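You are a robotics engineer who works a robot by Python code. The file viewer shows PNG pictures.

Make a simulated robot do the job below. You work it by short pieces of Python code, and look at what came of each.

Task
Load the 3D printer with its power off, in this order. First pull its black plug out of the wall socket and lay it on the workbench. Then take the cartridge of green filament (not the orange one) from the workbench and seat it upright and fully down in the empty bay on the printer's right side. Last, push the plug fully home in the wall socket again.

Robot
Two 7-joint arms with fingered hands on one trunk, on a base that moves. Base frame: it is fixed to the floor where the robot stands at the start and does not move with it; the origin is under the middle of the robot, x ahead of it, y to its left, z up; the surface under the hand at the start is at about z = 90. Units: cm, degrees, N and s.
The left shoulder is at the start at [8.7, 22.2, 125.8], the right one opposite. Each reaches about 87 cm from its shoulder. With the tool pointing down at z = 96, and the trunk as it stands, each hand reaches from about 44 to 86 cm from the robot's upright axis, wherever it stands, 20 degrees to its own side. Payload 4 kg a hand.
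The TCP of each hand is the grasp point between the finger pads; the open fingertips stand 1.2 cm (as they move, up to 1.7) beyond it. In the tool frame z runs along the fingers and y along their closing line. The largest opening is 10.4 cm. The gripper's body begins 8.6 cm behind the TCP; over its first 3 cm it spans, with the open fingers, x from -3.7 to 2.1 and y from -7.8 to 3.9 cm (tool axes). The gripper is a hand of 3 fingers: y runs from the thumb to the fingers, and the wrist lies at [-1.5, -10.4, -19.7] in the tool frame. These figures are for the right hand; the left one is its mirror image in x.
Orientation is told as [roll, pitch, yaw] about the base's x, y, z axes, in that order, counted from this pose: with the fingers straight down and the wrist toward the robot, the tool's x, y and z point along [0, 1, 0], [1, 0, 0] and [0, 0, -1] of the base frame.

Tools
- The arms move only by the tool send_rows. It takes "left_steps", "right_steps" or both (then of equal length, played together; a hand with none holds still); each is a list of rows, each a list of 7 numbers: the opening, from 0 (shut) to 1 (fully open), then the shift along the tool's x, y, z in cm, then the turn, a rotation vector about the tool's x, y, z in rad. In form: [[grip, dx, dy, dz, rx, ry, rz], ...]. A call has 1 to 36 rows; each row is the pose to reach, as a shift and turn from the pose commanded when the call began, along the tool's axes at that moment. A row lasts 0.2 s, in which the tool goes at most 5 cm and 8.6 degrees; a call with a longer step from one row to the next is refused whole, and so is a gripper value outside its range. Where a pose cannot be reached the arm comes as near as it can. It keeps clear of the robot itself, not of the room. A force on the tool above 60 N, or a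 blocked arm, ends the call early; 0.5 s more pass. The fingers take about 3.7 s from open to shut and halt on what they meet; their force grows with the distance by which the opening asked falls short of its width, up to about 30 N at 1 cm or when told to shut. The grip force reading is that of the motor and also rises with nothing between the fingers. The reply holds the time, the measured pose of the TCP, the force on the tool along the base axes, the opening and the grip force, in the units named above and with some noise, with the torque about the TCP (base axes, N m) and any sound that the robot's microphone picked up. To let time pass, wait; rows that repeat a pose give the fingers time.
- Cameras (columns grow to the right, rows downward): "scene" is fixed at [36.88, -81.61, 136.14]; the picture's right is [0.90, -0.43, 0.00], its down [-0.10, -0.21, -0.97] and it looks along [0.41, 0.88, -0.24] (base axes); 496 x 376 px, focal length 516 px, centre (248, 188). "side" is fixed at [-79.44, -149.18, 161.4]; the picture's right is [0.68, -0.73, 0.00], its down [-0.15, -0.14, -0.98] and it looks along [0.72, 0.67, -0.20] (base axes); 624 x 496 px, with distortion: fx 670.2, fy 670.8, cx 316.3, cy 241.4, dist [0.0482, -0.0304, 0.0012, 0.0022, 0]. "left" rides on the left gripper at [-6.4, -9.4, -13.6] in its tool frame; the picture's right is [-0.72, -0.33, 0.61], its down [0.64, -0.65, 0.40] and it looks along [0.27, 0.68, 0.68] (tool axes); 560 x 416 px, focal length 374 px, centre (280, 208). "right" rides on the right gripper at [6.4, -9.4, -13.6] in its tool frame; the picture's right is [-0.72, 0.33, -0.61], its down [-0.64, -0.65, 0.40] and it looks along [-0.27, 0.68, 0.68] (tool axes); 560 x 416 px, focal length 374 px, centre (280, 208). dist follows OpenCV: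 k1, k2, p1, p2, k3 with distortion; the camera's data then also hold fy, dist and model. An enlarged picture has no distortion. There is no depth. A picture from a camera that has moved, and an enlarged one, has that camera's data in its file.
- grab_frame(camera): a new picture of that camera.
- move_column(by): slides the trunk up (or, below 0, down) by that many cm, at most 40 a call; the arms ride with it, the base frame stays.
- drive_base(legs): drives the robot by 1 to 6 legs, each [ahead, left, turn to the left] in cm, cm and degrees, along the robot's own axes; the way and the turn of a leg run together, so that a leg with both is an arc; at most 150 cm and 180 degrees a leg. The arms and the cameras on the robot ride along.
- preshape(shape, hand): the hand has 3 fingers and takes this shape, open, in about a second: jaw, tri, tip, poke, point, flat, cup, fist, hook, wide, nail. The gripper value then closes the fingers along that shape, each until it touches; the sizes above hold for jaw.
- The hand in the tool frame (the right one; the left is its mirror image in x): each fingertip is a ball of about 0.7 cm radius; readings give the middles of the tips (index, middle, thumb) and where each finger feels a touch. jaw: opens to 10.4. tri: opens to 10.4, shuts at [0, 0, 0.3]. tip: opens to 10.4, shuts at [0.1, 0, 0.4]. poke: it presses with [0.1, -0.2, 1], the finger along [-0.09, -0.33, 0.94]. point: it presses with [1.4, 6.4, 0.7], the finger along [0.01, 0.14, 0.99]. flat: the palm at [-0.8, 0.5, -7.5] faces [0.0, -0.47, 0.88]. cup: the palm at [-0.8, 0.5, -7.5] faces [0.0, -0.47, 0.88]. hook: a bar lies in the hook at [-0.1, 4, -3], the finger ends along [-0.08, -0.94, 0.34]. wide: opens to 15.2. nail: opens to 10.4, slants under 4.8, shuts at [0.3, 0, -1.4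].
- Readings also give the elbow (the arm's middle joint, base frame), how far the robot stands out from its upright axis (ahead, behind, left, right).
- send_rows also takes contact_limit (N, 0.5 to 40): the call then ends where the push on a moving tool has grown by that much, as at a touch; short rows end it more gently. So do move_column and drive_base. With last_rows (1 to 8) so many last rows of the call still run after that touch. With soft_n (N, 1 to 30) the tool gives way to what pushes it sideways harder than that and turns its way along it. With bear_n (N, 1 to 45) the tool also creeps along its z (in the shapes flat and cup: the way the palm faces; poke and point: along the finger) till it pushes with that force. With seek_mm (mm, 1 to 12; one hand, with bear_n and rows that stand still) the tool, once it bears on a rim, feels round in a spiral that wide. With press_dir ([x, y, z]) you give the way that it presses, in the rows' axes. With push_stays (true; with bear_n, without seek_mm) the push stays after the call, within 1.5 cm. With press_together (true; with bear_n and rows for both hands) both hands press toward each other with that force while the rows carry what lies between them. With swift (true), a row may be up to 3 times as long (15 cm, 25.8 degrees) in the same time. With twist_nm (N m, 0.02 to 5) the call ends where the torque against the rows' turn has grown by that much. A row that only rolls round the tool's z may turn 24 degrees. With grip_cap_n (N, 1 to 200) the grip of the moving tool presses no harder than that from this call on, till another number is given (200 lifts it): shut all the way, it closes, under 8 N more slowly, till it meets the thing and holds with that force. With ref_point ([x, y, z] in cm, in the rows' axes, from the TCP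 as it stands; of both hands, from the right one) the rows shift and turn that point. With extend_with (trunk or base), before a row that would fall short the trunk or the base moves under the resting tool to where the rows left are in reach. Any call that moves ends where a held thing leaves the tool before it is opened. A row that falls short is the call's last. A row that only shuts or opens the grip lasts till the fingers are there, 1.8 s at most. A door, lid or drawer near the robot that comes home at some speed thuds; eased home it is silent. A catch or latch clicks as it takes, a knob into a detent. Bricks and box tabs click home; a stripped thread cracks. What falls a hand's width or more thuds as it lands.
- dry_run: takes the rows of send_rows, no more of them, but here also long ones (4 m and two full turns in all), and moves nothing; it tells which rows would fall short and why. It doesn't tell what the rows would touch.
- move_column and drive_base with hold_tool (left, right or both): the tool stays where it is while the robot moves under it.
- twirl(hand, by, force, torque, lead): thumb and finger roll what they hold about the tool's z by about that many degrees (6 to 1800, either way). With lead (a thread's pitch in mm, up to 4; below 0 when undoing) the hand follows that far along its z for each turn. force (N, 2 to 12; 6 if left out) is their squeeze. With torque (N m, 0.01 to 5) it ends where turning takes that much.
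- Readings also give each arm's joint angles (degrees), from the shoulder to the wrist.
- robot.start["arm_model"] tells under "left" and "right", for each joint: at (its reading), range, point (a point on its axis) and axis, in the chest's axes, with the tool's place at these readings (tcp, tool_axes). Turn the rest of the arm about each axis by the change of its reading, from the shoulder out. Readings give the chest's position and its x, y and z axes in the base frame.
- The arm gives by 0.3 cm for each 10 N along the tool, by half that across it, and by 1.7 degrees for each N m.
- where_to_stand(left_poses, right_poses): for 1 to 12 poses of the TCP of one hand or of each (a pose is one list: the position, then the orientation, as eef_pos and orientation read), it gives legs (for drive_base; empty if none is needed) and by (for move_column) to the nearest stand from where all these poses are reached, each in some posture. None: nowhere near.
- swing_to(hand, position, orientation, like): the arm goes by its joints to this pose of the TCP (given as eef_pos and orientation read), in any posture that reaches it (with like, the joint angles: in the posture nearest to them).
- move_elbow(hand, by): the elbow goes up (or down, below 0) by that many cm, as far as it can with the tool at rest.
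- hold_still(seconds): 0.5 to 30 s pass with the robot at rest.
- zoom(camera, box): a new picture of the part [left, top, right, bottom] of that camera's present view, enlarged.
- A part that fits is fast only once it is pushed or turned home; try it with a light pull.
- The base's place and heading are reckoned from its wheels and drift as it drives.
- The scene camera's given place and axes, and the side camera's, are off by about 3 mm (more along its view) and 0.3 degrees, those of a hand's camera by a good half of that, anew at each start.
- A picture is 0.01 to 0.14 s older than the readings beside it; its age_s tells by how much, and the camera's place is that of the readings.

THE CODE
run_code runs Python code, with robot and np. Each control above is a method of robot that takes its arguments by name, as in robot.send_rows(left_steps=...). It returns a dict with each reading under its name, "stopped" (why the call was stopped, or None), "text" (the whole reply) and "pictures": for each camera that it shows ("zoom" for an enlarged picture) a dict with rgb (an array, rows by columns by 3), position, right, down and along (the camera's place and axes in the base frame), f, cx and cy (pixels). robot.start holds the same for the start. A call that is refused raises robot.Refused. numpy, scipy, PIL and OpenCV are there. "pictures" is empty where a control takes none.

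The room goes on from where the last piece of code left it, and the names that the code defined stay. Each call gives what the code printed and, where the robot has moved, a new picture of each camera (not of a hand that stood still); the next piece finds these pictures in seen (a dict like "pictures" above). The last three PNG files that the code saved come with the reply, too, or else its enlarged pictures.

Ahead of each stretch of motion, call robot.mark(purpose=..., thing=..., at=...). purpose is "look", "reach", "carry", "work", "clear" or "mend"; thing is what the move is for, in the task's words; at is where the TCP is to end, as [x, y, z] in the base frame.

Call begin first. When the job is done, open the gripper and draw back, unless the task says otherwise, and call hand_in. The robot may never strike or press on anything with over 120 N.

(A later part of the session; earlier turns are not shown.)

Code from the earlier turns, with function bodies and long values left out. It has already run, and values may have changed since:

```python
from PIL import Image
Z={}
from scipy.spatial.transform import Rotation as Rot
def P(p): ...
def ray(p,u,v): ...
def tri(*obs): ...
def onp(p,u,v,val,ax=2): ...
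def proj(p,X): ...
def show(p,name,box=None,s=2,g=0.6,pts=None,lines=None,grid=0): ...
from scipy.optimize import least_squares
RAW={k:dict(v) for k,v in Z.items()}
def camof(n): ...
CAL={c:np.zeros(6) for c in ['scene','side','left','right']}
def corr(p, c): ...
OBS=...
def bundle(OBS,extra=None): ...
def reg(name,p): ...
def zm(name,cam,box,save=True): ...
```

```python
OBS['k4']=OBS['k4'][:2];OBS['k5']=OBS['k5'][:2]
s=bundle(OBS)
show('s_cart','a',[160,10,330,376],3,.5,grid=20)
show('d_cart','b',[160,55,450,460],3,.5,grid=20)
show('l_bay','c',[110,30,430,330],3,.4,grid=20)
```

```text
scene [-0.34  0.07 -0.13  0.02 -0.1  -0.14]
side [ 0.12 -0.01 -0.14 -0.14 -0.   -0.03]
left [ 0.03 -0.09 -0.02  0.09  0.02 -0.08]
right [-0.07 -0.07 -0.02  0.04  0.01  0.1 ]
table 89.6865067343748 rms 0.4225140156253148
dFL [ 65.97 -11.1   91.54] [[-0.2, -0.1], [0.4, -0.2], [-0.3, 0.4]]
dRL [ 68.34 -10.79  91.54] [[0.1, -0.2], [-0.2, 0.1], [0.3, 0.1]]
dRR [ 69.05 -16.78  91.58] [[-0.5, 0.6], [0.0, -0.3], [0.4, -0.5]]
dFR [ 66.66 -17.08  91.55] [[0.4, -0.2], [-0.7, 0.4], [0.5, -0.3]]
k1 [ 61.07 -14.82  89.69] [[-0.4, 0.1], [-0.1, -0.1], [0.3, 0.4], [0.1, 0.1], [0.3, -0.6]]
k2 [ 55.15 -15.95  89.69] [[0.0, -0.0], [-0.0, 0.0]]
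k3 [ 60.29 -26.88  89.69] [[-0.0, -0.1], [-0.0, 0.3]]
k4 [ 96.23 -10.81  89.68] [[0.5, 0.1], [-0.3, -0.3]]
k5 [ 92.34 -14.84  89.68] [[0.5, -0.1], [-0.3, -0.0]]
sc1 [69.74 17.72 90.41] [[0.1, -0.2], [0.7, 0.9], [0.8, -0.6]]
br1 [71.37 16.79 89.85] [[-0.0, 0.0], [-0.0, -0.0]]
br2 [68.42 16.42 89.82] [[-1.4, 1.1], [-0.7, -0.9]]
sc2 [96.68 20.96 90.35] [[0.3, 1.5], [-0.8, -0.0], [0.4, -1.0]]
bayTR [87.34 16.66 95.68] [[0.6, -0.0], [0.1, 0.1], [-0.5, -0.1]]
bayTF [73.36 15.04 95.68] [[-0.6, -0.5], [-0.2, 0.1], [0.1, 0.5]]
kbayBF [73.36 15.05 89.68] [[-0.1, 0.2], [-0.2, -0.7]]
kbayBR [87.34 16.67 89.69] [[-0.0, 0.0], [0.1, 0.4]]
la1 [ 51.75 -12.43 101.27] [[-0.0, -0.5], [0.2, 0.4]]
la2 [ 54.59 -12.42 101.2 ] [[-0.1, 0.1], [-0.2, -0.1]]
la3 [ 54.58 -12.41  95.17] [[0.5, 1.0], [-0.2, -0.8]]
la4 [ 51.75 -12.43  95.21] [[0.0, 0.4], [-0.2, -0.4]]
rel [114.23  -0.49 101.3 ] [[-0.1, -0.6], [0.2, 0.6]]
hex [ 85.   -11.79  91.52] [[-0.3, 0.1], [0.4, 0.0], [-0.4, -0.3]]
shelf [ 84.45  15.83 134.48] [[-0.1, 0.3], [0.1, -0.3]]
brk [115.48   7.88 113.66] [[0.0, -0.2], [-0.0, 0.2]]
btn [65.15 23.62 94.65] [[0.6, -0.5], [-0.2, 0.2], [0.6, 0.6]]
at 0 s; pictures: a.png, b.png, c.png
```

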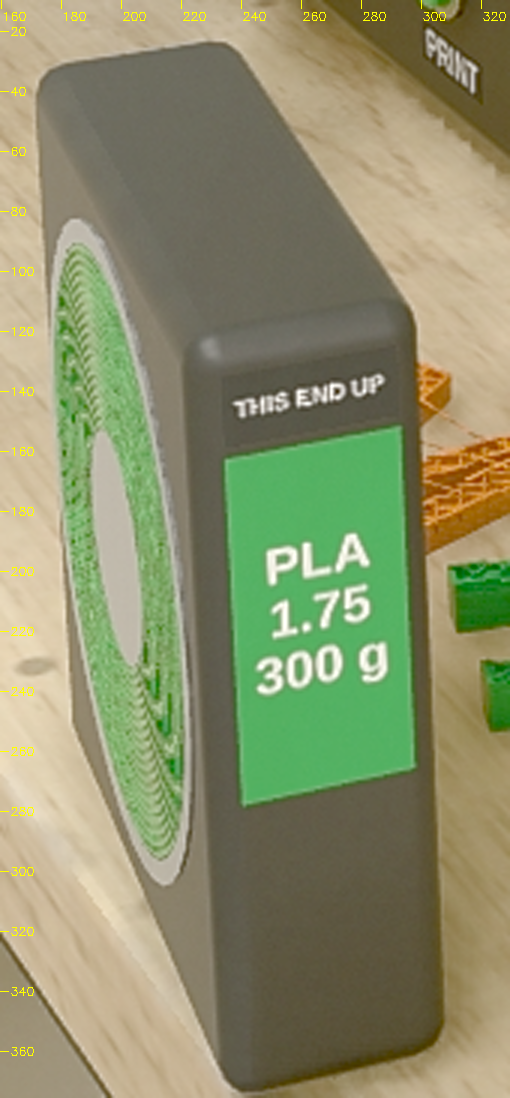

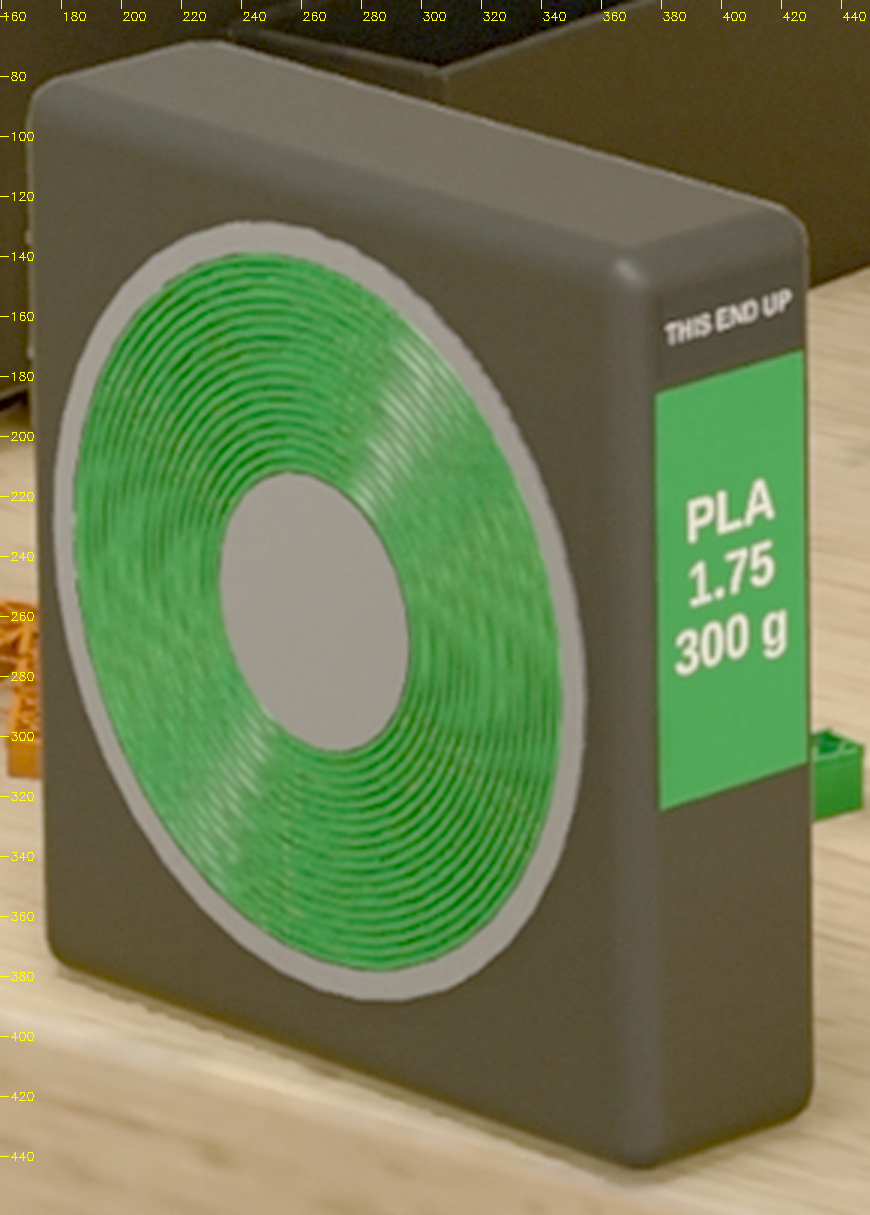

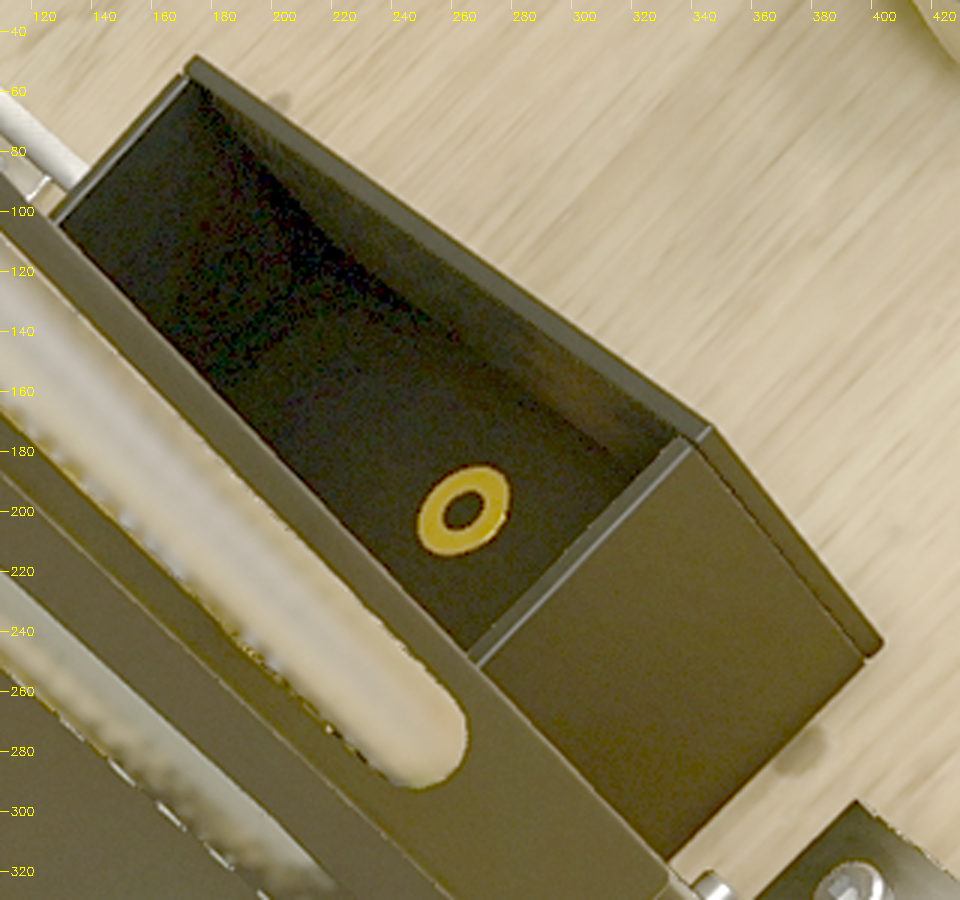

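```python
ZT=89.69
def Rz(a): return Rot.from_euler('z',a,degrees=True).as_matrix()
def sdf(q,h,r):
    d=np.abs(q)-(np.array(h)-r)
    return np.linalg.norm(np.maximum(d,0),axis=-1)+np.minimum(d.max(-1),0)-r
def sil(obs,c,Rm,size,r):
    out=[]
    for (o,d) in obs:
        t0=(c-o)@d;L=np.linalg.norm(size)/2+1
        t=t0+np.linspace(-L,L,400)
        v=sdf((o+t[:,None]*d-c)@Rm,np.array(size)/2,r);i=v.argmin()
        t=t[i]+np.linspace(-1,1,60)*2*L/400
        out.append(sdf((o+t[:,None]*d-c)@Rm,np.array(size)/2,r).min())
    return np.array(out)
def rays(p,box,s,pts): return [ray(p,box[0]+(x+.5)/s-.5,box[1]+(y+.5)/s-.5) for x,y in pts]
def boxl(c,Rm,size):
    import itertools
    V={k:np.array(c)+Rm@(np.array(k)*np.array(size)/2) for k in itertools.product((-1,1),repeat=3)}
    return [(V[a],V[b]) for a in V for b in V if a<b and sum(x!=y for x,y in zip(a,b))==1]
ob=rays('s_cart',[160,10],3,[(100,56),(180,45),(228,44),(280,112),(380,262),(412,310),(420,450),(441,950),(435,1042),(380,1064),(290,1082),(230,1083),(180,978),(100,792),(70,700),(42,190),(42,76)])
ob+=rays('d_cart',[160,55],3,[(100,66),(160,48),(215,41),(500,122),(720,185),(800,215),(808,280),(812,1000),(805,1112),(740,1141),(640,1168),(500,1120),(200,1018),(52,958),(44,850),(32,300)])
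ob+=[ray('r_cart',u,v) for u,v in[(20,62),(100,117),(160,157),(185,182),(150,243),(112,286)]]
f=lambda x:sil(ob,np.array([x[0],x[1],ZT+x[5]/2]),Rz(x[2]),x[3:6],x[6])
s=least_squares(f,[53.2,-6,0,3.8,13,14,.5]);print('cart',s.x,s.fun);CART=s.x
YAW=6.65;RR=Rz(YAW);e1,e2,e3=RR.T
obp=rays('s_plug',[130,50],4,[(136,420),(126,560),(132,632),(190,664),(345,706),(410,693),(455,668),(467,580),(478,420),(470,362),(400,337),(320,317),(220,313),(155,333)])
obp+=rays('d_plug',[220,110],4,[(145,400),(141,580),(153,637),(210,660),(370,680),(440,660),(476,600),(479,400),(465,328),(400,313),(300,299),(210,305),(157,325)])
obl=rays('s_plug',[130,50],4,[(117,150),(83,650),(88,738),(160,762),(560,892),(670,917),(697,800),(741,280),(738,207),(620,174),(260,80),(135,64)])
obl+=rays('d_plug',[220,110],4,[(63,150),(56,700),(150,787),(600,862),(700,866),(716,750),(728,250),(720,143),(600,119),(200,63),(75,58)])
def f(x,fix=None):
    Rm=Rz(x[3]);c=x[:3]
    return np.concatenate([sil(obp,c-Rm[:,0]*x[4]/2,Rm,x[4:7],x[7]),sil(obl,c+Rm[:,0]*x[8]/2,Rm,[x[8],x[9],x[10]],x[11]),[(x[3]-YAW)*1]])
s=least_squares(f,[115.5,-.3,104.5,YAW,2.5,3.6,4,.5,.9,8,8,.4]);print('plug',s.x,s.fun);PLUG=s.x
for n,(x,y) in dict(oFi=(63,194),oRi=(680,64),oRo=(808,131),oFo=(180,267),iFi=(89,196),iRi=(673,71),iRo=(779,130),iFo=(189,259)).items():
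    X=onp('s_bay',80+(x+.5)/3-.5,90+(y+.5)/3-.5,95.68);print(n,X,X@RR)
for n,(x,y) in dict(oRo=(195,54),oFo=(711,425),iFo=(680,437),iRo=(191,79),iF=(469,650),iR=(62,225)).items():
    X=onp('l_bay',110+(x+.5)/3-.5,30+(y+.5)/3-.5,95.68);print(n,X,X@RR)
print('ring',onp('l_bay',264,200,90.2)@RR)
print('plug room',PLUG[:3]@RR)
```

```text
cart [53.21 -5.93 -0.57  3.74 13.   13.6   0.7 ] [-0.03 -0.06  0.01  0.04  0.02  0.02 -0.02 -0.01  0.02 -0.01 -0.08  0.
  0.02  0.01  0.01 -0.04 -0.   -0.02  0.01 -0.    0.02  0.03  0.08  0.02
 -0.01  0.03 -0.01 -0.08 -0.07  0.    0.05  0.01  0.02 -0.01 -0.05 -0.05
 -0.05  0.05 -0.01]
plug [115.81  -0.15 104.71   6.65   2.44   3.37   3.94   0.52   0.9    8.47
   8.42   0.34] [ 0.01  0.   -0.02  0.02  0.02  0.05  0.02 -0.01 -0.04  0.02  0.02 -0.01
  0.    0.01 -0.    0.   -0.02  0.01 -0.04  0.01  0.   -0.01 -0.   -0.03
 -0.04 -0.03  0.01  0.03 -0.02 -0.   -0.02 -0.07 -0.02  0.01 -0.03  0.
 -0.01 -0.    0.02  0.   -0.03  0.02  0.02  0.02  0.    0.    0.01  0.03
  0.01  0.02  0.  ]
oFi [72.71 19.52 95.68] [74.48 10.97 95.68]
oRi [86.72 21.25 95.68] [88.6  11.07 95.68]
oRo [87.29 16.63 95.68] [88.62  6.41 95.68]
oFo [73.37 15.02 95.68] [74.61  6.42 95.68]
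iFi [73.13 19.21 95.68] [74.86 10.61 95.68]
iRi [86.4  20.93 95.68] [88.24 10.78 95.68]
iRo [86.79 16.92 95.68] [88.17  6.76 95.68]
iFo [73.67 15.33 95.68] [74.95  6.69 95.68]
oRo [87.37 16.66 95.68] [88.71  6.43 95.68]
oFo [73.36 15.   95.68] [74.6   6.4  95.68]
iFo [73.57 15.4  95.68] [74.86  6.77 95.68]
iRo [86.96 16.97 95.68] [88.34  6.79 95.68]
iF [73.16 19.38 95.68] [74.91 10.77 95.68]
iR [86.51 20.05 95.68] [88.25  9.89 95.68]
ring [82.36  8.81 90.2 ]
plug room [115.02 -13.56 104.71]
at 0 s; pictures: none, as the robot has not moved
```

```python
zm('d_low','side',[0,200,330,496])
zm('d_low2','side',[130,320,600,496])
R0=np.array([[0,1,0],[1,0,0],[0,0,-1.]]).T
def ori(Rm): return Rot.from_matrix(Rm@R0.T).as_euler('xyz',degrees=True)
def mat(o): return Rot.from_euler('xyz',o,degrees=True).as_matrix()@R0
def yz(y,z):
    y=np.array(y,float);z=np.array(z,float);z/=np.linalg.norm(z);y=y-z*(y@z);y/=np.linalg.norm(y);return np.stack([np.cross(y,z),y,z],1)
def W(u,v,z): return RR@np.array([u,v,z],float)
cs=lambda a:np.cos(np.radians(a));sn=lambda a:np.sin(np.radians(a))
def pose(p,Rm): return [float(a) for a in list(p)+list(ori(Rm))]
pp=W(113.3,-13.56,104.7)
for t in (0,20,40):
  for sg in(-1,1):
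    Rm=yz(sg*e2,cs(t)*e1-sn(t)*e3)
    for h in('right','left'):
        print(t,sg,h,robot.where_to_stand(**{h+'_poses':[pose(pp,Rm)]})['text'])
for p in [('s_cart',0,62),('s_cart',100,215),('r_cart',0,345),('r_cart',190,412)]: print('edge',onp(*p,ZT)@RR)
for p in [('r_wall',200,72),('r_wall',430,275)]: print('back',onp(*p,ZT)@RR)
```

```text
0 -1 right legs: [[22.5, -7.5, 0.0], [0.0, 0.0, 90.0]]
by: -10.0
0 -1 left legs: [[22.5, 0.0, 0.0], [0.0, 0.0, -60.0]]
by: 0.0
0 1 right legs: [[22.5, -15.0, 0.0], [0.0, 0.0, 60.0]]
by: -10.0
0 1 left legs: [[22.5, -15.0, 0.0], [0.0, 0.0, -60.0]]
by: -10.0
20 -1 right legs: [[22.5, -7.5, 0.0], [0.0, 0.0, 90.0]]
by: -10.0
20 -1 left legs: [[22.5, 0.0, 0.0], [0.0, 0.0, -60.0]]
by: 0.0
20 1 right legs: [[22.5, -15.0, 0.0], [0.0, 0.0, 60.0]]
by: -10.0
20 1 left legs: [[22.5, -7.5, 0.0], [0.0, 0.0, -60.0]]
by: -10.0
40 -1 right legs: [[30.0, -15.0, 0.0], [0.0, 0.0, 90.0]]
by: 0.0
40 -1 left legs: [[22.5, 7.5, 0.0], [0.0, 0.0, -60.0]]
by: 0.0
40 1 right legs: [[30.0, -15.0, 0.0], [0.0, 0.0, 90.0]]
by: 0.0
40 1 left legs: [[22.5, -15.0, 0.0], [0.0, 0.0, -60.0]]
by: -10.0
edge [48.81 27.73 89.69]
edge [48.57  1.68 89.69]
edge [ 49.45 -17.5   89.69]
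edge [ 49.66 -24.1   89.69]
back [114.61 -13.72  89.69]
back [115.21 -40.62  89.69]
at 0 s; pictures: scene, side, d_low.png, d_low2.png
```

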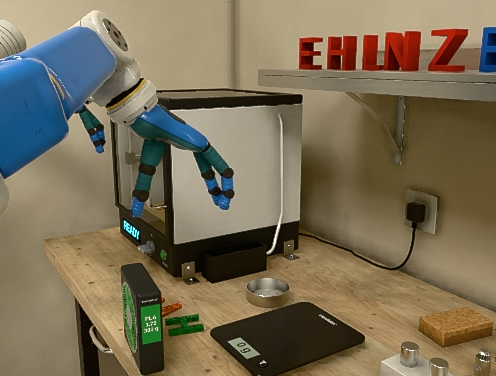

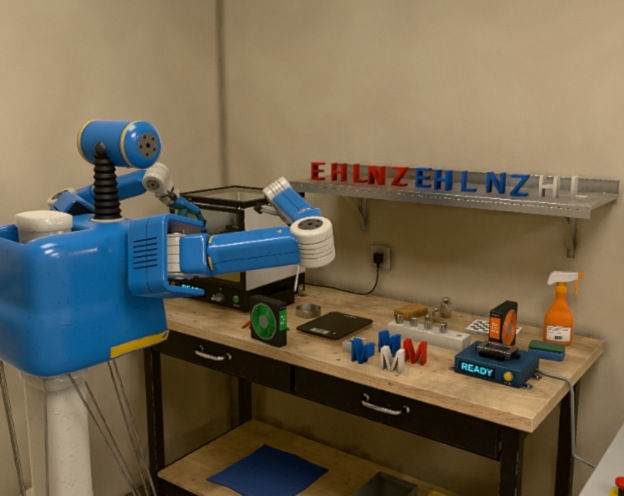

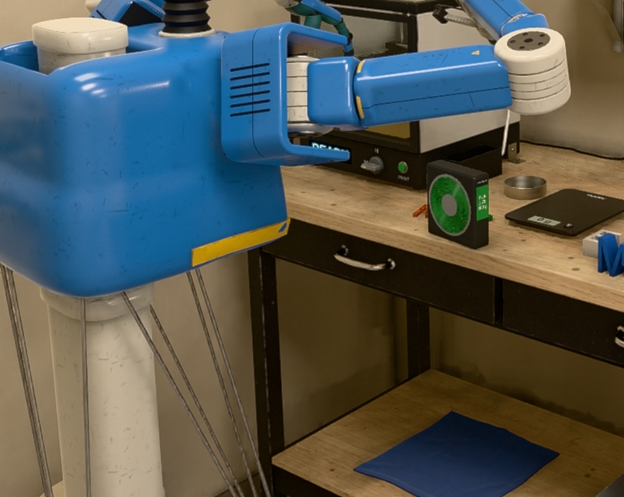

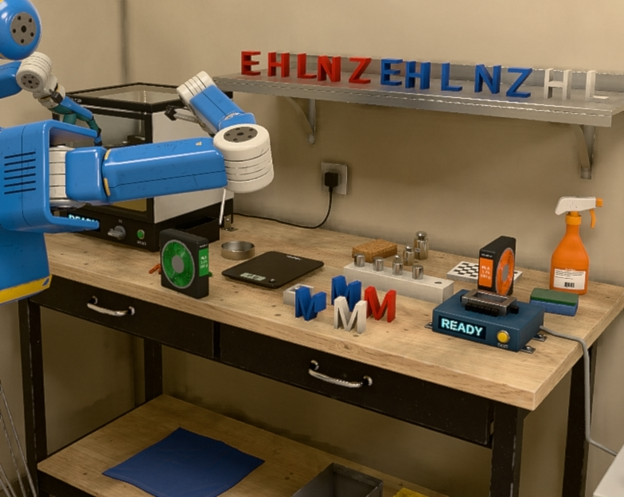

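```python
AM=robot.start['arm_model']
def fk(q,h='right'):
    m=AM[h];Rm=np.eye(3);t=np.zeros(3);pts=[];axs=[]
    for i in range(7):
        a=np.array(m['axis'][i]);a=a/np.linalg.norm(a);p=np.array(m['point'][i])
        pts.append(Rm@p+t);axs.append(Rm@a)
        Ri=Rot.from_rotvec(a*np.radians(q[i]-m['at'][i])).as_matrix()
        t=t+Rm@(p-Ri@p);Rm=Rm@Ri
    return Rm@np.array(m['tcp'])+t,Rm@np.array(m['tool_axes']).T,np.array(pts),np.array(axs)
RNG=np.array(AM['right']['range'])
def ik(p,Rm,chest,q0,h='right',w=0.003):
    cp,cR=chest;pl=cR.T@(p-cp);Rl=cR.T@Rm
    def f(q):
        a,b,_,_=fk(q,h)
        return np.concatenate([a-pl,30*Rot.from_matrix(b@Rl.T).as_rotvec(),w*(q-q0)])
    def J(q):
        a,b,pts,ax=fk(q,h);k=np.pi/180
        return np.vstack([np.cross(ax,a-pts).T*k,30*ax.T*k,w*np.eye(7)])
    s=least_squares(f,np.clip(q0,RNG[:,0]+3.1,RNG[:,1]-3.1),jac=J,bounds=(RNG[:,0]+3,RNG[:,1]-3),max_nfev=60)
    pts=fk(s.x,h)[2]@cR.T+cp
    return s.x,np.linalg.norm(s.fun[:6]),pts
print('corner',tri(('s_top',157,60),('d_top',152,110))[0]@RR)
print('printer top rear',tri(('s_top',280,174),('d_top',382,212))[0]@RR)
for n,uv in dict(top_rear=('s_top',280,174),top_front=('s_top',38,182),tube_top=('s_top',237,210)).items():
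    c,d=ray(*uv);c=c@RR;d=d@RR;print(n,c+d*(11.1-c[1])/d[1])
print('cord',[np.round(onp('s_bench',u,v,ZT+.3)@RR,1) for u,v in[(120,104),(170,119),(220,137),(260,160)]])
print('scale',[np.round(onp('right0',u,v,91.5)@RR,1) for u,v in[(158,112),(250,180),(193,303),(65,228)]])
print('cork',[np.round(onp('r_wall',u,v,92)@RR,1) for u,v in[(368,250),(416,300),(357,383),(305,327)]])
print('dish',onp('right0',88,85,92)@RR)
q0=np.array(robot.start['right_joint angles'])
rng=np.random.default_rng(0)
chest=(W(18,-10,124.7),Rz(YAW+50))
T={'plug up':(W(113.3,-13.56,104.7),yz(-e2,cs(10)*e1-sn(10)*e3)),
'plug dn':(W(113.3,-13.56,104.7),yz(e2,cs(10)*e1-sn(10)*e3)),
'lay up':(W(103,-16,92),yz(-e2,cs(57)*e1-sn(57)*e3)),
'lay dn':(W(103,-16,92),yz(e2,cs(57)*e1-sn(57)*e3)),
'pick':(np.array([53.2,-5.9,100.5]),yz([0,1,0],[-sn(40),0,-cs(40)])),
'pick2':(np.array([53.2,-5.9,100.5]),yz([0,-1,0],[sn(40),0,-cs(40)])),
'bay':(W(81.6,8.75,101),yz(e1,sn(40)*e2-cs(40)*e3))}
for n,(p,Rm) in T.items():
    print(n)
    for i in range(6):
        qi=q0.copy()
        if i: qi[4:]=rng.uniform(RNG[4:,0],RNG[4:,1])*.8
        q,e,pts=ik(p,Rm,chest,qi)
        if e<.5: print('   ',i,np.round(q),round(e,2),np.round(pts[[1,3,5]]@RR).tolist())
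```

```text
corner [110.12  59.05 142.03]
printer top rear [101.68  11.5  128.65]
top_rear [101.39  11.1  128.71]
top_front [ 68.5   11.1  128.86]
tube_top [ 94.86  11.1  124.52]
cord [array([110.2,  22. ,  90. ]), array([112.2,  13.3,  90. ]), array([113.3,   4.5,  90. ]), array([112. ,  -3.9,  90. ])]
scale [array([ 84.4, -13.7,  91.5]), array([ 84.6, -29.8,  91.5]), array([ 63.3, -29.4,  91.5]), array([ 63.5, -13.8,  91.5])]
cork [array([107.7, -32.7,  92. ]), array([106.8, -38.6,  92. ]), array([ 93.2, -35.7,  92. ]), array([ 94.4, -30.2,  92. ])]
dish [80.45 -5.63 92.  ]
plug up
    0 [  57.   72.  -88.   60. -161.   81.   24.] 0.01 [[40.0, -18.0, 126.0], [72.0, -21.0, 122.0], [94.0, -3.0, 107.0]]
    1 [  57.   72.  -86.   60.   18.  -81. -157.] 0.0 [[40.0, -18.0, 126.0], [72.0, -21.0, 122.0], [94.0, -3.0, 107.0]]
    2 [  65.   71. -102.   60. -154.   79.   28.] 0.0 [[41.0, -18.0, 126.0], [73.0, -20.0, 124.0], [94.0, -3.0, 107.0]]
    3 [ 30.  33.  22.  59. 121.  65. -21.] 0.0 [[40.0, -19.0, 125.0], [64.0, -16.0, 104.0], [94.0, -3.0, 107.0]]
    4 [ 27.  40.   9.  59. 133.  71. -16.] 0.0 [[40.0, -19.0, 125.0], [66.0, -19.0, 105.0], [94.0, -3.0, 107.0]]
    5 [ 27.  47.  -2.  59. -37. -75. 169.] 0.01 [[40.0, -19.0, 125.0], [67.0, -21.0, 107.0], [94.0, -3.0, 107.0]]
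plug dn
    1 [ 30.  93. -67.  68. -92. -27. 116.] 0.01 [[40.0, -19.0, 125.0], [68.0, -34.0, 126.0], [94.0, -24.0, 110.0]]
    3 [ 31.  93. -69.  68. -91. -27. 116.] 0.01 [[40.0, -18.0, 125.0], [68.0, -34.0, 126.0], [94.0, -24.0, 110.0]]
    4 [ 51.  94. -96.  68. -84. -33. 116.] 0.01 [[40.0, -18.0, 126.0], [69.0, -32.0, 128.0], [94.0, -24.0, 110.0]]
    5 [ 35.  94. -73.  68.  90.  28. -64.] 0.01 [[40.0, -18.0, 125.0], [69.0, -34.0, 127.0], [94.0, -24.0, 110.0]]
lay up
    0 [  38.   77.  -58.   73. -136.   87.  -15.] 0.0 [[40.0, -18.0, 125.0], [71.0, -27.0, 120.0], [91.0, -6.0, 108.0]]
    3 [  75.   77. -117.   73. -113.   70.   -3.] 0.0 [[41.0, -18.0, 126.0], [72.0, -22.0, 128.0], [91.0, -6.0, 108.0]]
    4 [  65.   79. -101.   73. -119.   75.   -6.] 0.0 [[41.0, -18.0, 126.0], [72.0, -24.0, 126.0], [91.0, -6.0, 108.0]]
lay dn
    0 [  50.   96.  -99.   69. -161.  -25. -145.] 0.01 [[40.0, -18.0, 126.0], [69.0, -33.0, 129.0], [94.0, -26.0, 109.0]]
    1 [  57.   96. -108.   69.   25.   26.   31.] 0.01 [[40.0, -18.0, 126.0], [69.0, -32.0, 129.0], [94.0, -26.0, 109.0]]
    2 [ -3.  79.  -8.  67. -61.  35.  85.] 0.01 [[39.0, -19.0, 125.0], [65.0, -38.0, 118.0], [94.0, -26.0, 109.0]]
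    3 [  55.   96. -105.   69. -157.  -26. -147.] 0.01 [[40.0, -18.0, 126.0], [69.0, -32.0, 129.0], [94.0, -26.0, 109.0]]
    4 [ 34.  96. -77.  69.   5.  25.  45.] 0.0 [[40.0, -18.0, 125.0], [68.0, -34.0, 127.0], [94.0, -26.0, 109.0]]
    5 [ -2.  82. -15.  67. 127. -33. -99.] 0.0 [[40.0, -19.0, 125.0], [65.0, -38.0, 119.0], [94.0, -26.0, 109.0]]
pick
    1 [ -10.  135.  -53.  140. -152.  -41. -109.] 0.0 [[39.0, -20.0, 125.0], [61.0, -32.0, 145.0], [65.0, -24.0, 115.0]]
    2 [ 23. 130. -80. 141.   5.  37.  92.] 0.0 [[40.0, -19.0, 125.0], [58.0, -38.0, 143.0], [65.0, -24.0, 115.0]]
    4 [  66.  132. -117.  140.  -23.   39.  116.] 0.0 [[41.0, -18.0, 126.0], [55.0, -44.0, 138.0], [65.0, -24.0, 115.0]]
pick2
bay
    0 [  27.   96.  -48.  124. -155.   45.  -41.] 0.01 [[40.0, -19.0, 125.0], [68.0, -35.0, 128.0], [71.0, -5.0, 115.0]]
    2 [ 45.  98. -70. 125.  21. -43. 145.] 0.01 [[40.0, -18.0, 125.0], [68.0, -33.0, 130.0], [71.0, -5.0, 115.0]]
    3 [  58.   99.  -84.  125. -161.   42.  -31.] 0.0 [[40.0, -18.0, 126.0], [68.0, -33.0, 131.0], [71.0, -5.0, 115.0]]
at 0 s; pictures: none, as the robot has not moved
```

```python
for u in (100,110,120,130,145):
    print(u,robot.where_to_stand(right_poses=[pose(W(u,-13,104.7),R0)])['text'].replace('\n',' '))
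def onr(p,u,v,val,ax):
    c,d=ray(p,u,v);c=c@RR;d=d@RR;return c+d*(val-c[ax])/d[ax]
print('lower shelf front left',onr('d_low',272,461,52,0),'handle',onr('d_low',362,264,47.5,0))
print('handle s',onr('s_cart',100,270,47.5,0))
for n,uv in dict(boxFR=(288,230),boxRR=(65,293),guard=(350,155),rod1=(243,496),rod1top=(123,293),rod2=(270,490),rod2top=(198,272)).items():
    print(n,[onp('d_low',*uv,y,1) for y in(-10,-20)])
zm('d_base','side',[0,340,210,496])
```

```text
100 legs: [[22.5, -7.5, 0.0], [0.0, 0.0, 30.0]] by: 0.0
110 legs: [[30.0, -15.0, 0.0], [0.0, 0.0, 90.0]] by: 0.0
120 legs: [[30.0, -15.0, 0.0], [0.0, 0.0, 90.0]] by: 0.0
130 legs: None by: None
145 legs: None by: None
lower shelf front left [52.   42.41 26.33] handle [47.5   7.82 81.77]
handle s [47.5  -1.68 88.12]
boxFR [array([ 14.47, -10.  , 102.6 ]), array([  7.73, -20.  , 106.83])]
boxRR [array([-20.05, -10.  , 103.05]), array([-24.32, -20.  , 107.24])]
guard [array([ 26.63, -10.  , 111.88]), array([ 19.02, -20.  , 115.44])]
rod1 [array([  4.18, -10.  ,  62.59]), array([ -1.82, -20.  ,  69.68])]
rod1top [array([-12.25, -10.  , 100.64]), array([-17.07, -20.  , 105.01])]
rod2 [array([  8.96, -10.  ,  61.41]), array([  2.61, -20.  ,  68.59])]
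rod2top [array([ -0.94, -10.  , 100.35]), array([ -6.57, -20.  , 104.73])]
at 0 s; pictures: scene, side, d_base.png
```

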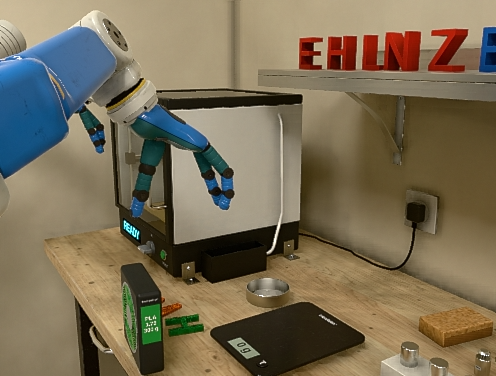

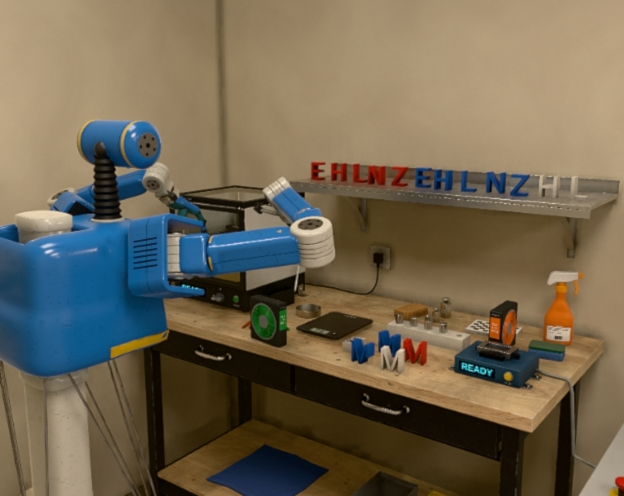

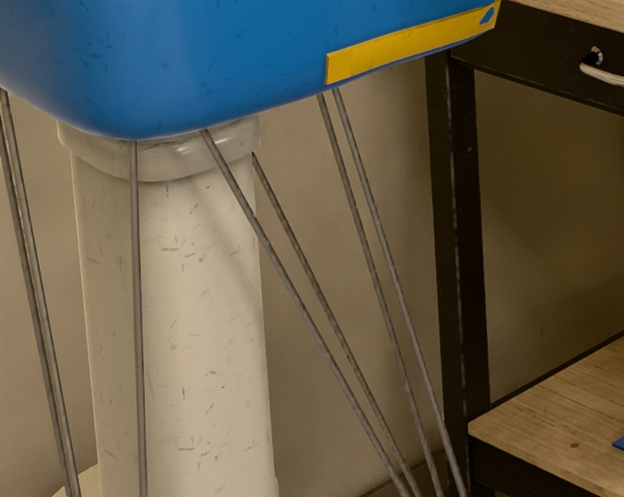

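```python
print('corner',onr('s_top',157,60,116,0),onr('d_top',152,110,116,0))
print('left wall at floor',onr('d_low',330,412,0,2),onr('d_base',360,496,0,2))
print('orange unit',[onr('d_low2',u,v,ZT,2) for u,v in[(432,331),(512,353),(540,335)]],'top',onr('d_low2',497,240,75,0))
print('shelf',onr('s_top',198,158,85.7,0),onr('s_top',490,177,85.7,0),onr('s_top',360,170,-5.5,1),onr('s_top',450,282,-5.5,1))
ST={'r':robot.start}
def cur():
    r=ST['r'];return np.array(r['right_eef_pos']),mat(r['right_orientation'])
CMD={'p':cur()[0],'R':cur()[1]}
from scipy.spatial.transform import Slerp
from scipy.interpolate import PchipInterpolator
def path(way,step=3.5,ang=6.5,ease=True,n=None):
    # way: list of (p,R,grip); smooth path through them from the commanded pose
    ps=[CMD['p']]+[np.array(w[0],float) for w in way];Rs=[CMD['R']]+[w[1] for w in way];gs=[CMD.get('g',1.)]+[w[2] for w in way]
    d=[max(np.linalg.norm(ps[i+1]-ps[i])/step,np.degrees(Rot.from_matrix(Rs[i].T@Rs[i+1]).magnitude())/ang,1e-3) for i in range(len(way))]
    s=np.concatenate([[0],np.cumsum(d)])
    if n is None: n=int(np.ceil(s[-1]))+(2 if ease else 0)
    v=np.ones(n)
    if ease and n>=4: v[0]=v[-1]=.35;v[1]=v[-2]=.75
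    t=np.minimum(np.cumsum(v)/v.sum()*s[-1],s[-1])
    Pp=PchipInterpolator(s,np.array(ps)@RR)(t)@RR.T;Q=Slerp(s,Rot.from_matrix(Rs))(t).as_matrix();G=np.interp(t,s,gs)
    return list(zip(Pp,Q,G))
def torows(pl):
    return [[float(np.clip(g,0,1))]+[float(a) for a in CMD['R'].T@(p-CMD['p'])]+[float(a) for a in Rot.from_matrix(CMD['R'].T@Rm).as_rotvec()] for p,Rm,g in pl]
def rep(r):
    ST['r']=r;p,Rm=cur()
    print('t',r['time_s'],'stopped',r['stopped'],'| room',p@RR,'cmd',CMD['p']@RR,'rot err',np.degrees(Rot.from_matrix(Rm@CMD['R'].T).as_rotvec())@RR,'F room',np.array(r['right_ft_force'])@RR)
    print('\n'.join(l for l in r['text'].split('\n') if not l.startswith(('left_','time_s','chest axes','stands out'))))
def send(pl,**kw):
    r=robot.send_rows(right_steps=torows(pl),**kw);ST['r']=r
    if r['stopped'] or 'bear_n' in kw or 'soft_n' in kw: CMD['p'],CMD['R']=cur()
    else: CMD['p'],CMD['R']=np.array(pl[-1][0]),pl[-1][1]
    CMD['g']=pl[-1][2];rep(r);return r
def dry(pl): print(robot.dry_run(right_steps=torows(pl))['text'])
def chest_now():
    r=ST['r'];return np.array(r['chest position']),np.array(r['chest axes']).T
def simul(pl,chest=None,q=None,every=3):
    chest=chest or chest_now();q=np.array(ST['r']['right_joint angles']) if q is None else q
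    for i,(p,Rm,g) in enumerate(pl):
        q,e,pts=ik(p,Rm,chest,q)
        if i%every==0 or i==len(pl)-1: print(i,np.round(q),round(e,2),np.round(pts[[3,5]]@RR).tolist(),np.round(p@RR))
    return q
RPL=yz(-e2,cs(10)*e1-sn(10)*e3)
stand=(W(17.5,-6,124.7),Rz(YAW+50))
c0=chest_now()
pA=c0[0]+Rz(.2)@stand[1].T@(W(96,-20,114)-stand[0]);RA=Rz(.2)@stand[1].T@RPL
print(pA,ori(RA))
pl=path([(pA,RA,.7)],ang=7.5);print(len(pl));q=simul(pl);dry(pl)
```

```text
corner [116.    66.41 145.31] [116.    66.61 138.49]
left wall at floor [108.02  84.56   0.  ] [60.4  76.76  0.  ]
orange unit [array([ 64.28, -67.78,  89.69]), array([ 63.45, -84.77,  89.69]), array([ 75.29, -86.19,  89.69])] top [ 75.   -76.27 107.89]
shelf [ 85.7    5.87 131.23] [ 85.7  -35.27 131.42] [ 99.61  -5.5  130.07] [115.06  -5.5  116.18]
[ 40.19 -69.01 114.  ] [  80.     0.  -139.8]
22
0 [  75.   71.  -52.  118. -112.   85. -114.] 0.0 [[24.0, -50.0, 130.0], [43.0, -24.0, 137.0]] [ 54. -24. 118.]
3 [  65.   87.  -49.  133. -125.   79.  -94.] 0.0 [[16.0, -53.0, 131.0], [36.0, -29.0, 134.0]] [ 51. -31. 117.]
6 [  22.   89.  -11.  141. -144.   84.  -80.] 0.04 [[8.0, -55.0, 125.0], [30.0, -32.0, 129.0]] [ 48. -38. 117.]
9 [ -55.  108.   46.  141. -161.   78.  -42.] 0.01 [[2.0, -54.0, 135.0], [27.0, -35.0, 125.0]] [ 44. -46. 116.]
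12 [ -20.  144.  -12.  141. -161.   79.   15.] 0.39 [[10.0, -44.0, 148.0], [26.0, -38.0, 121.0]] [ 41. -53. 115.]
15 [ -27.  137.  -12.  135. -159.   88.   29.] 0.0 [[10.0, -47.0, 145.0], [26.0, -42.0, 118.0]] [ 38. -61. 115.]
18 [ -31.  127.   -8.  124. -154.   93.   37.] 0.0 [[8.0, -51.0, 141.0], [28.0, -47.0, 116.0]] [ 34. -68. 114.]
21 [ -38.  122.    1.  114. -148.   93.   42.] 0.0 [[7.0, -52.0, 139.0], [30.0, -51.0, 116.0]] [ 32. -73. 114.]
every row is in reach
right fingertips at the last pose, as now bent (base frame): [[36.0, -73.2, 114.6], [35.8, -73.1, 112.9], [44.8, -65.5, 114.1]]
at 0 s; pictures: scene, side
```

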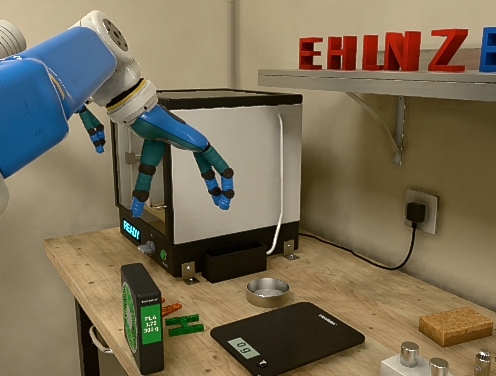

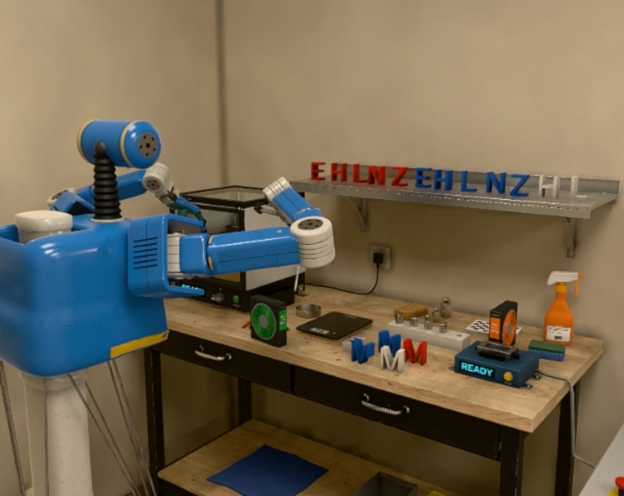

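```python
WR=np.array([-1.5,-10.4,-19.7])
def slerp(Ra,Rb,s): return Ra@Rot.from_rotvec(s*Rot.from_matrix(Ra.T@Rb).as_rotvec()).as_matrix()
pA=c0[0]+Rz(.2)@stand[1].T@(W(100,-17,112.5)-stand[0])
w0=CMD['p']+CMD['R']@WR;w1=pA+RA@WR
way=[]
for s in np.linspace(0,1,7)[1:]:
    Rm=slerp(CMD['R'],RA,s);w=w0+(w1-w0)*s+np.array([4,-1,0])*np.sin(np.pi*s)
    way.append((w-Rm@WR,Rm,1-.35*s))
pl=path(way,step=4.2,ang=7.5);print(len(pl));q=simul(pl);dry(pl)
print(min(p[2] for p,_,_ in pl))
```

```text
22
0 [  76.   70.  -53.  116. -113.   84. -115.] 0.0 [[25.0, -49.0, 130.0], [44.0, -24.0, 137.0]] [ 55. -24. 118.]
3 [  69.   75.  -52.  116. -128.   78. -102.] 0.0 [[22.0, -51.0, 129.0], [44.0, -29.0, 134.0]] [ 59. -31. 117.]
6 [  61.   80.  -51.  114. -145.   74.  -84.] 0.0 [[18.0, -53.0, 128.0], [44.0, -34.0, 130.0]] [ 61. -40. 118.]
9 [  53.   85.  -49.  113. -159.   75.  -63.] 0.0 [[15.0, -54.0, 127.0], [43.0, -38.0, 127.0]] [ 61. -49. 118.]
12 [ 118.   86. -139.  111. -161.   73.  -13.] 0.01 [[16.0, -50.0, 140.0], [42.0, -42.0, 124.0]] [ 57. -58. 118.]
15 [ 117.   89. -144.  110. -161.   83.    6.] 0.3 [[14.0, -51.0, 139.0], [40.0, -46.0, 120.0]] [ 51. -65. 117.]
18 [ 110.   94. -144.  108. -159.   91.   25.] 0.0 [[12.0, -53.0, 137.0], [37.0, -50.0, 117.0]] [ 43. -72. 115.]
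21 [ 105.   97. -143.  107. -154.   93.   39.] 0.0 [[11.0, -53.0, 136.0], [34.0, -53.0, 114.0]] [ 37. -75. 112.]
every row is in reach
right fingertips at the last pose, as now bent (base frame): [[40.8, -74.3, 113.1], [40.6, -74.2, 111.4], [49.6, -66.6, 112.6]]
112.49999999999999
at 0 s; pictures: scene, side
```

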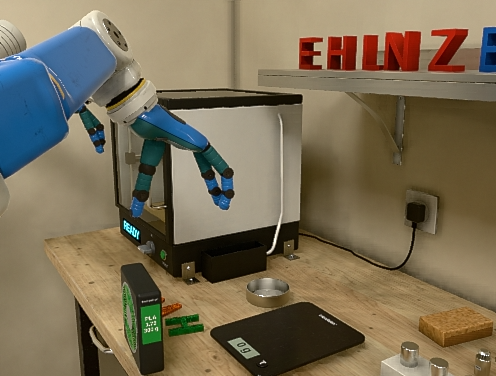

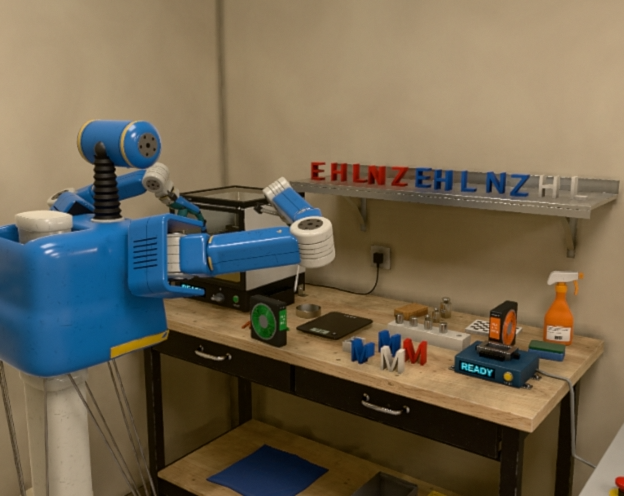

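```python
def RP(t,yaw=0): return Rz(yaw)@yz(-e2,cs(t)*e1-sn(t)*e3)
RPL=RP(15)
pA=c0[0]+Rz(.2)@stand[1].T@(W(96,-17,110)-stand[0]);RA=Rz(.2)@stand[1].T@RP(35)
w1=pA+RA@WR
way=[]
for s in np.linspace(0,1,9)[1:]:
    Rm=RP(90-55*s**2.2,90-YAW-139.8*s);w=w0+(w1-w0)*s+np.array([2,0,1])*np.sin(np.pi*s)
    way.append((w-Rm@WR,Rm,1-.35*s))
pl=path(way,step=4.2,ang=7.8);print(len(pl));q=simul(pl);dry(pl)
print(ik(W(113.3,-13.56,104.7),RPL,stand,q))
```

```text
22
0 [  76.   70.  -53.  116. -112.   86. -115.] 0.0 [[25.0, -49.0, 130.0], [44.0, -24.0, 137.0]] [ 54. -24. 117.]
3 [  72.   77.  -54.  118. -115.   90. -101.] 0.0 [[21.0, -51.0, 130.0], [43.0, -29.0, 135.0]] [ 53. -32. 115.]
6 [  66.   84.  -54.  119. -118.   93.  -84.] 0.0 [[17.0, -53.0, 130.0], [42.0, -33.0, 133.0]] [ 51. -39. 113.]
9 [  60.   91.  -54.  119. -120.   92.  -65.] 0.0 [[13.0, -54.0, 131.0], [41.0, -37.0, 130.0]] [ 49. -46. 111.]
12 [  54.   97.  -55.  118. -123.   90.  -45.] 0.0 [[10.0, -55.0, 131.0], [39.0, -42.0, 127.0]] [ 46. -53. 109.]
15 [  48.  102.  -58.  117. -128.   89.  -25.] 0.0 [[7.0, -55.0, 132.0], [37.0, -45.0, 125.0]] [ 43. -60. 109.]
18 [  44.  105.  -60.  115. -135.   91.   -4.] 0.0 [[6.0, -54.0, 133.0], [35.0, -49.0, 122.0]] [ 39. -67. 109.]
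21 [  41.  107.  -62.  113. -138.   94.    9.] 0.0 [[5.0, -54.0, 134.0], [34.0, -52.0, 120.0]] [ 34. -72. 110.]
every row is in reach
right fingertips at the last pose, as now bent (base frame): [[38.4, -71.4, 110.4], [37.7, -70.8, 108.9], [47.0, -63.5, 110.0]]
(array([  51.02,   77.2 ,  -78.  ,   63.35, -161.  ,   77.41,   16.87]), np.float64(0.0030934627966192406), array([[ 34.74,  -6.88, 124.8 ],
       [ 41.29,  -9.26, 125.53],
       [ 50.71, -11.  , 125.11],
       [ 73.13, -12.5 , 122.64],
       [ 81.35,  -7.12, 118.44],
       [ 93.57,   7.77, 108.34],
       [ 98.18,   4.98, 107.21]]))
at 0 s; pictures: scene, side
```

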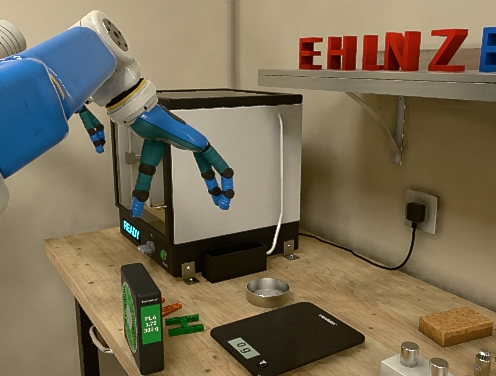

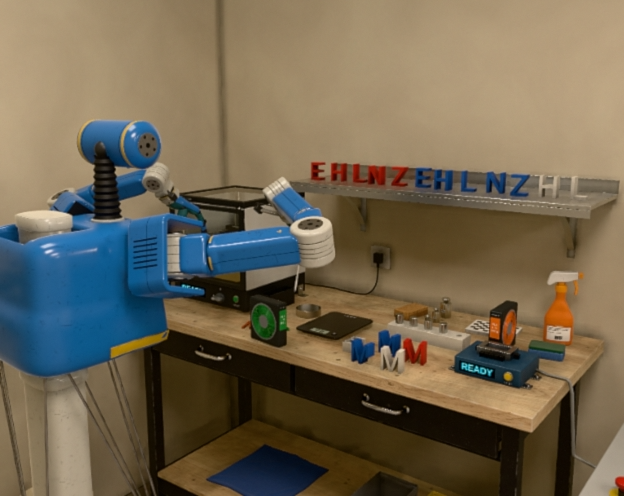

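```python
def mark(purpose,thing,p): robot.mark(purpose=purpose,thing=thing,at=[round(float(a),1) for a in p])
mark('reach','black plug',pl[-1][0])
r=send(pl)
```

```text
t 5.5 stopped None | room [ 34.39 -71.77 110.09] cmd [ 34.42 -71.55 110.  ] rot err [0.03 0.14 0.1 ] F room [-0.09  0.11  0.5 ]
right_eef_pos: [42.47, -67.3, 110.09]
right_orientation: [54.9, -0.1, -139.7]
right_ft_force: [-0.1, 0.1, 0.5]
right_wrist_torque: [-0.07, -0.01, 0.01]
right_width: 6.77
right_gripper_force: 0.0
right_shape: jaw
right_fingertips: [[0.61, 4.11, 0.41], [-1.1, 4.06, 0.43], [0.03, -4.21, 0.29]]
right_joint angles: [37.0, 108.0, -58.8, 113.4, -138.0, 93.6, 9.3]
right_elbow: [10.71, -53.11, 133.93]
right joints allow a turn about the tool's z of: [210.0, -30.0]
trunk travel left (down, up): [-66.4, 27.6]
robot x, y, heading: [-0.12, -0.07, 0.2]
chest position: [0.07, -0.09, 124.74]
at 5 s; pictures: scene, right, side
```

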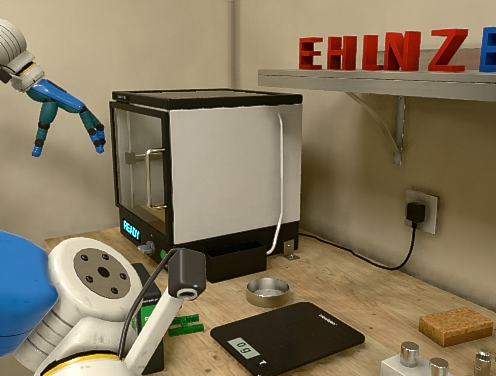

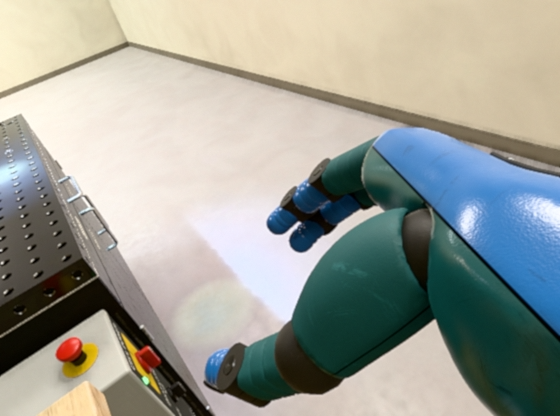

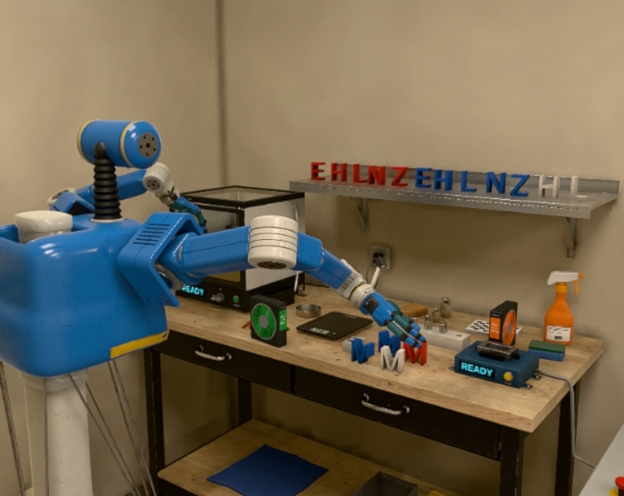

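```python
mark('reach','black plug',W(96,-17,110))
r=robot.drive_base(legs=[[14.8,-12.5,56.5]]);ST['r']=r;CMD['p'],CMD['R']=cur();rep(r)
```

```text
t 13.2 stopped stopped in leg 1: the robot was blocked (base on something outside, left, 0.04 m up); the commanded pose is now the measured one | room [ 88.2  -33.93 110.14] cmd [ 88.2  -33.93 110.14] rot err [0. 0. 0.] F room [-0.12 -0.19 -1.1 ]
right_eef_pos: [91.54, -23.49, 110.14]
right_orientation: [55.0, -0.1, -95.5]
right_ft_force: [-0.1, -0.2, -1.1]
right_wrist_torque: [0.02, -0.01, -0.02]
right_width: 6.77
right_gripper_force: 0.0
right_shape: jaw
right_fingertips: [[0.61, 4.11, 0.41], [-1.1, 4.06, 0.43], [-0.05, -4.1, 0.26]]
right_joint angles: [37.1, 108.1, -58.8, 113.4, -137.9, 93.6, 9.2]
right_elbow: [58.79, -35.46, 133.95]
trunk travel left (down, up): [-66.4, 27.6]
robot x, y, heading: [14.16, -4.56, 44.2]
chest position: [14.59, -4.52, 124.85]
stops so far: 1
stopped in leg 1: the robot was blocked (base on something outside, left, 0.04 m up); the commanded pose is now the measured one
at 13 s; pictures: scene, right, left, side
```

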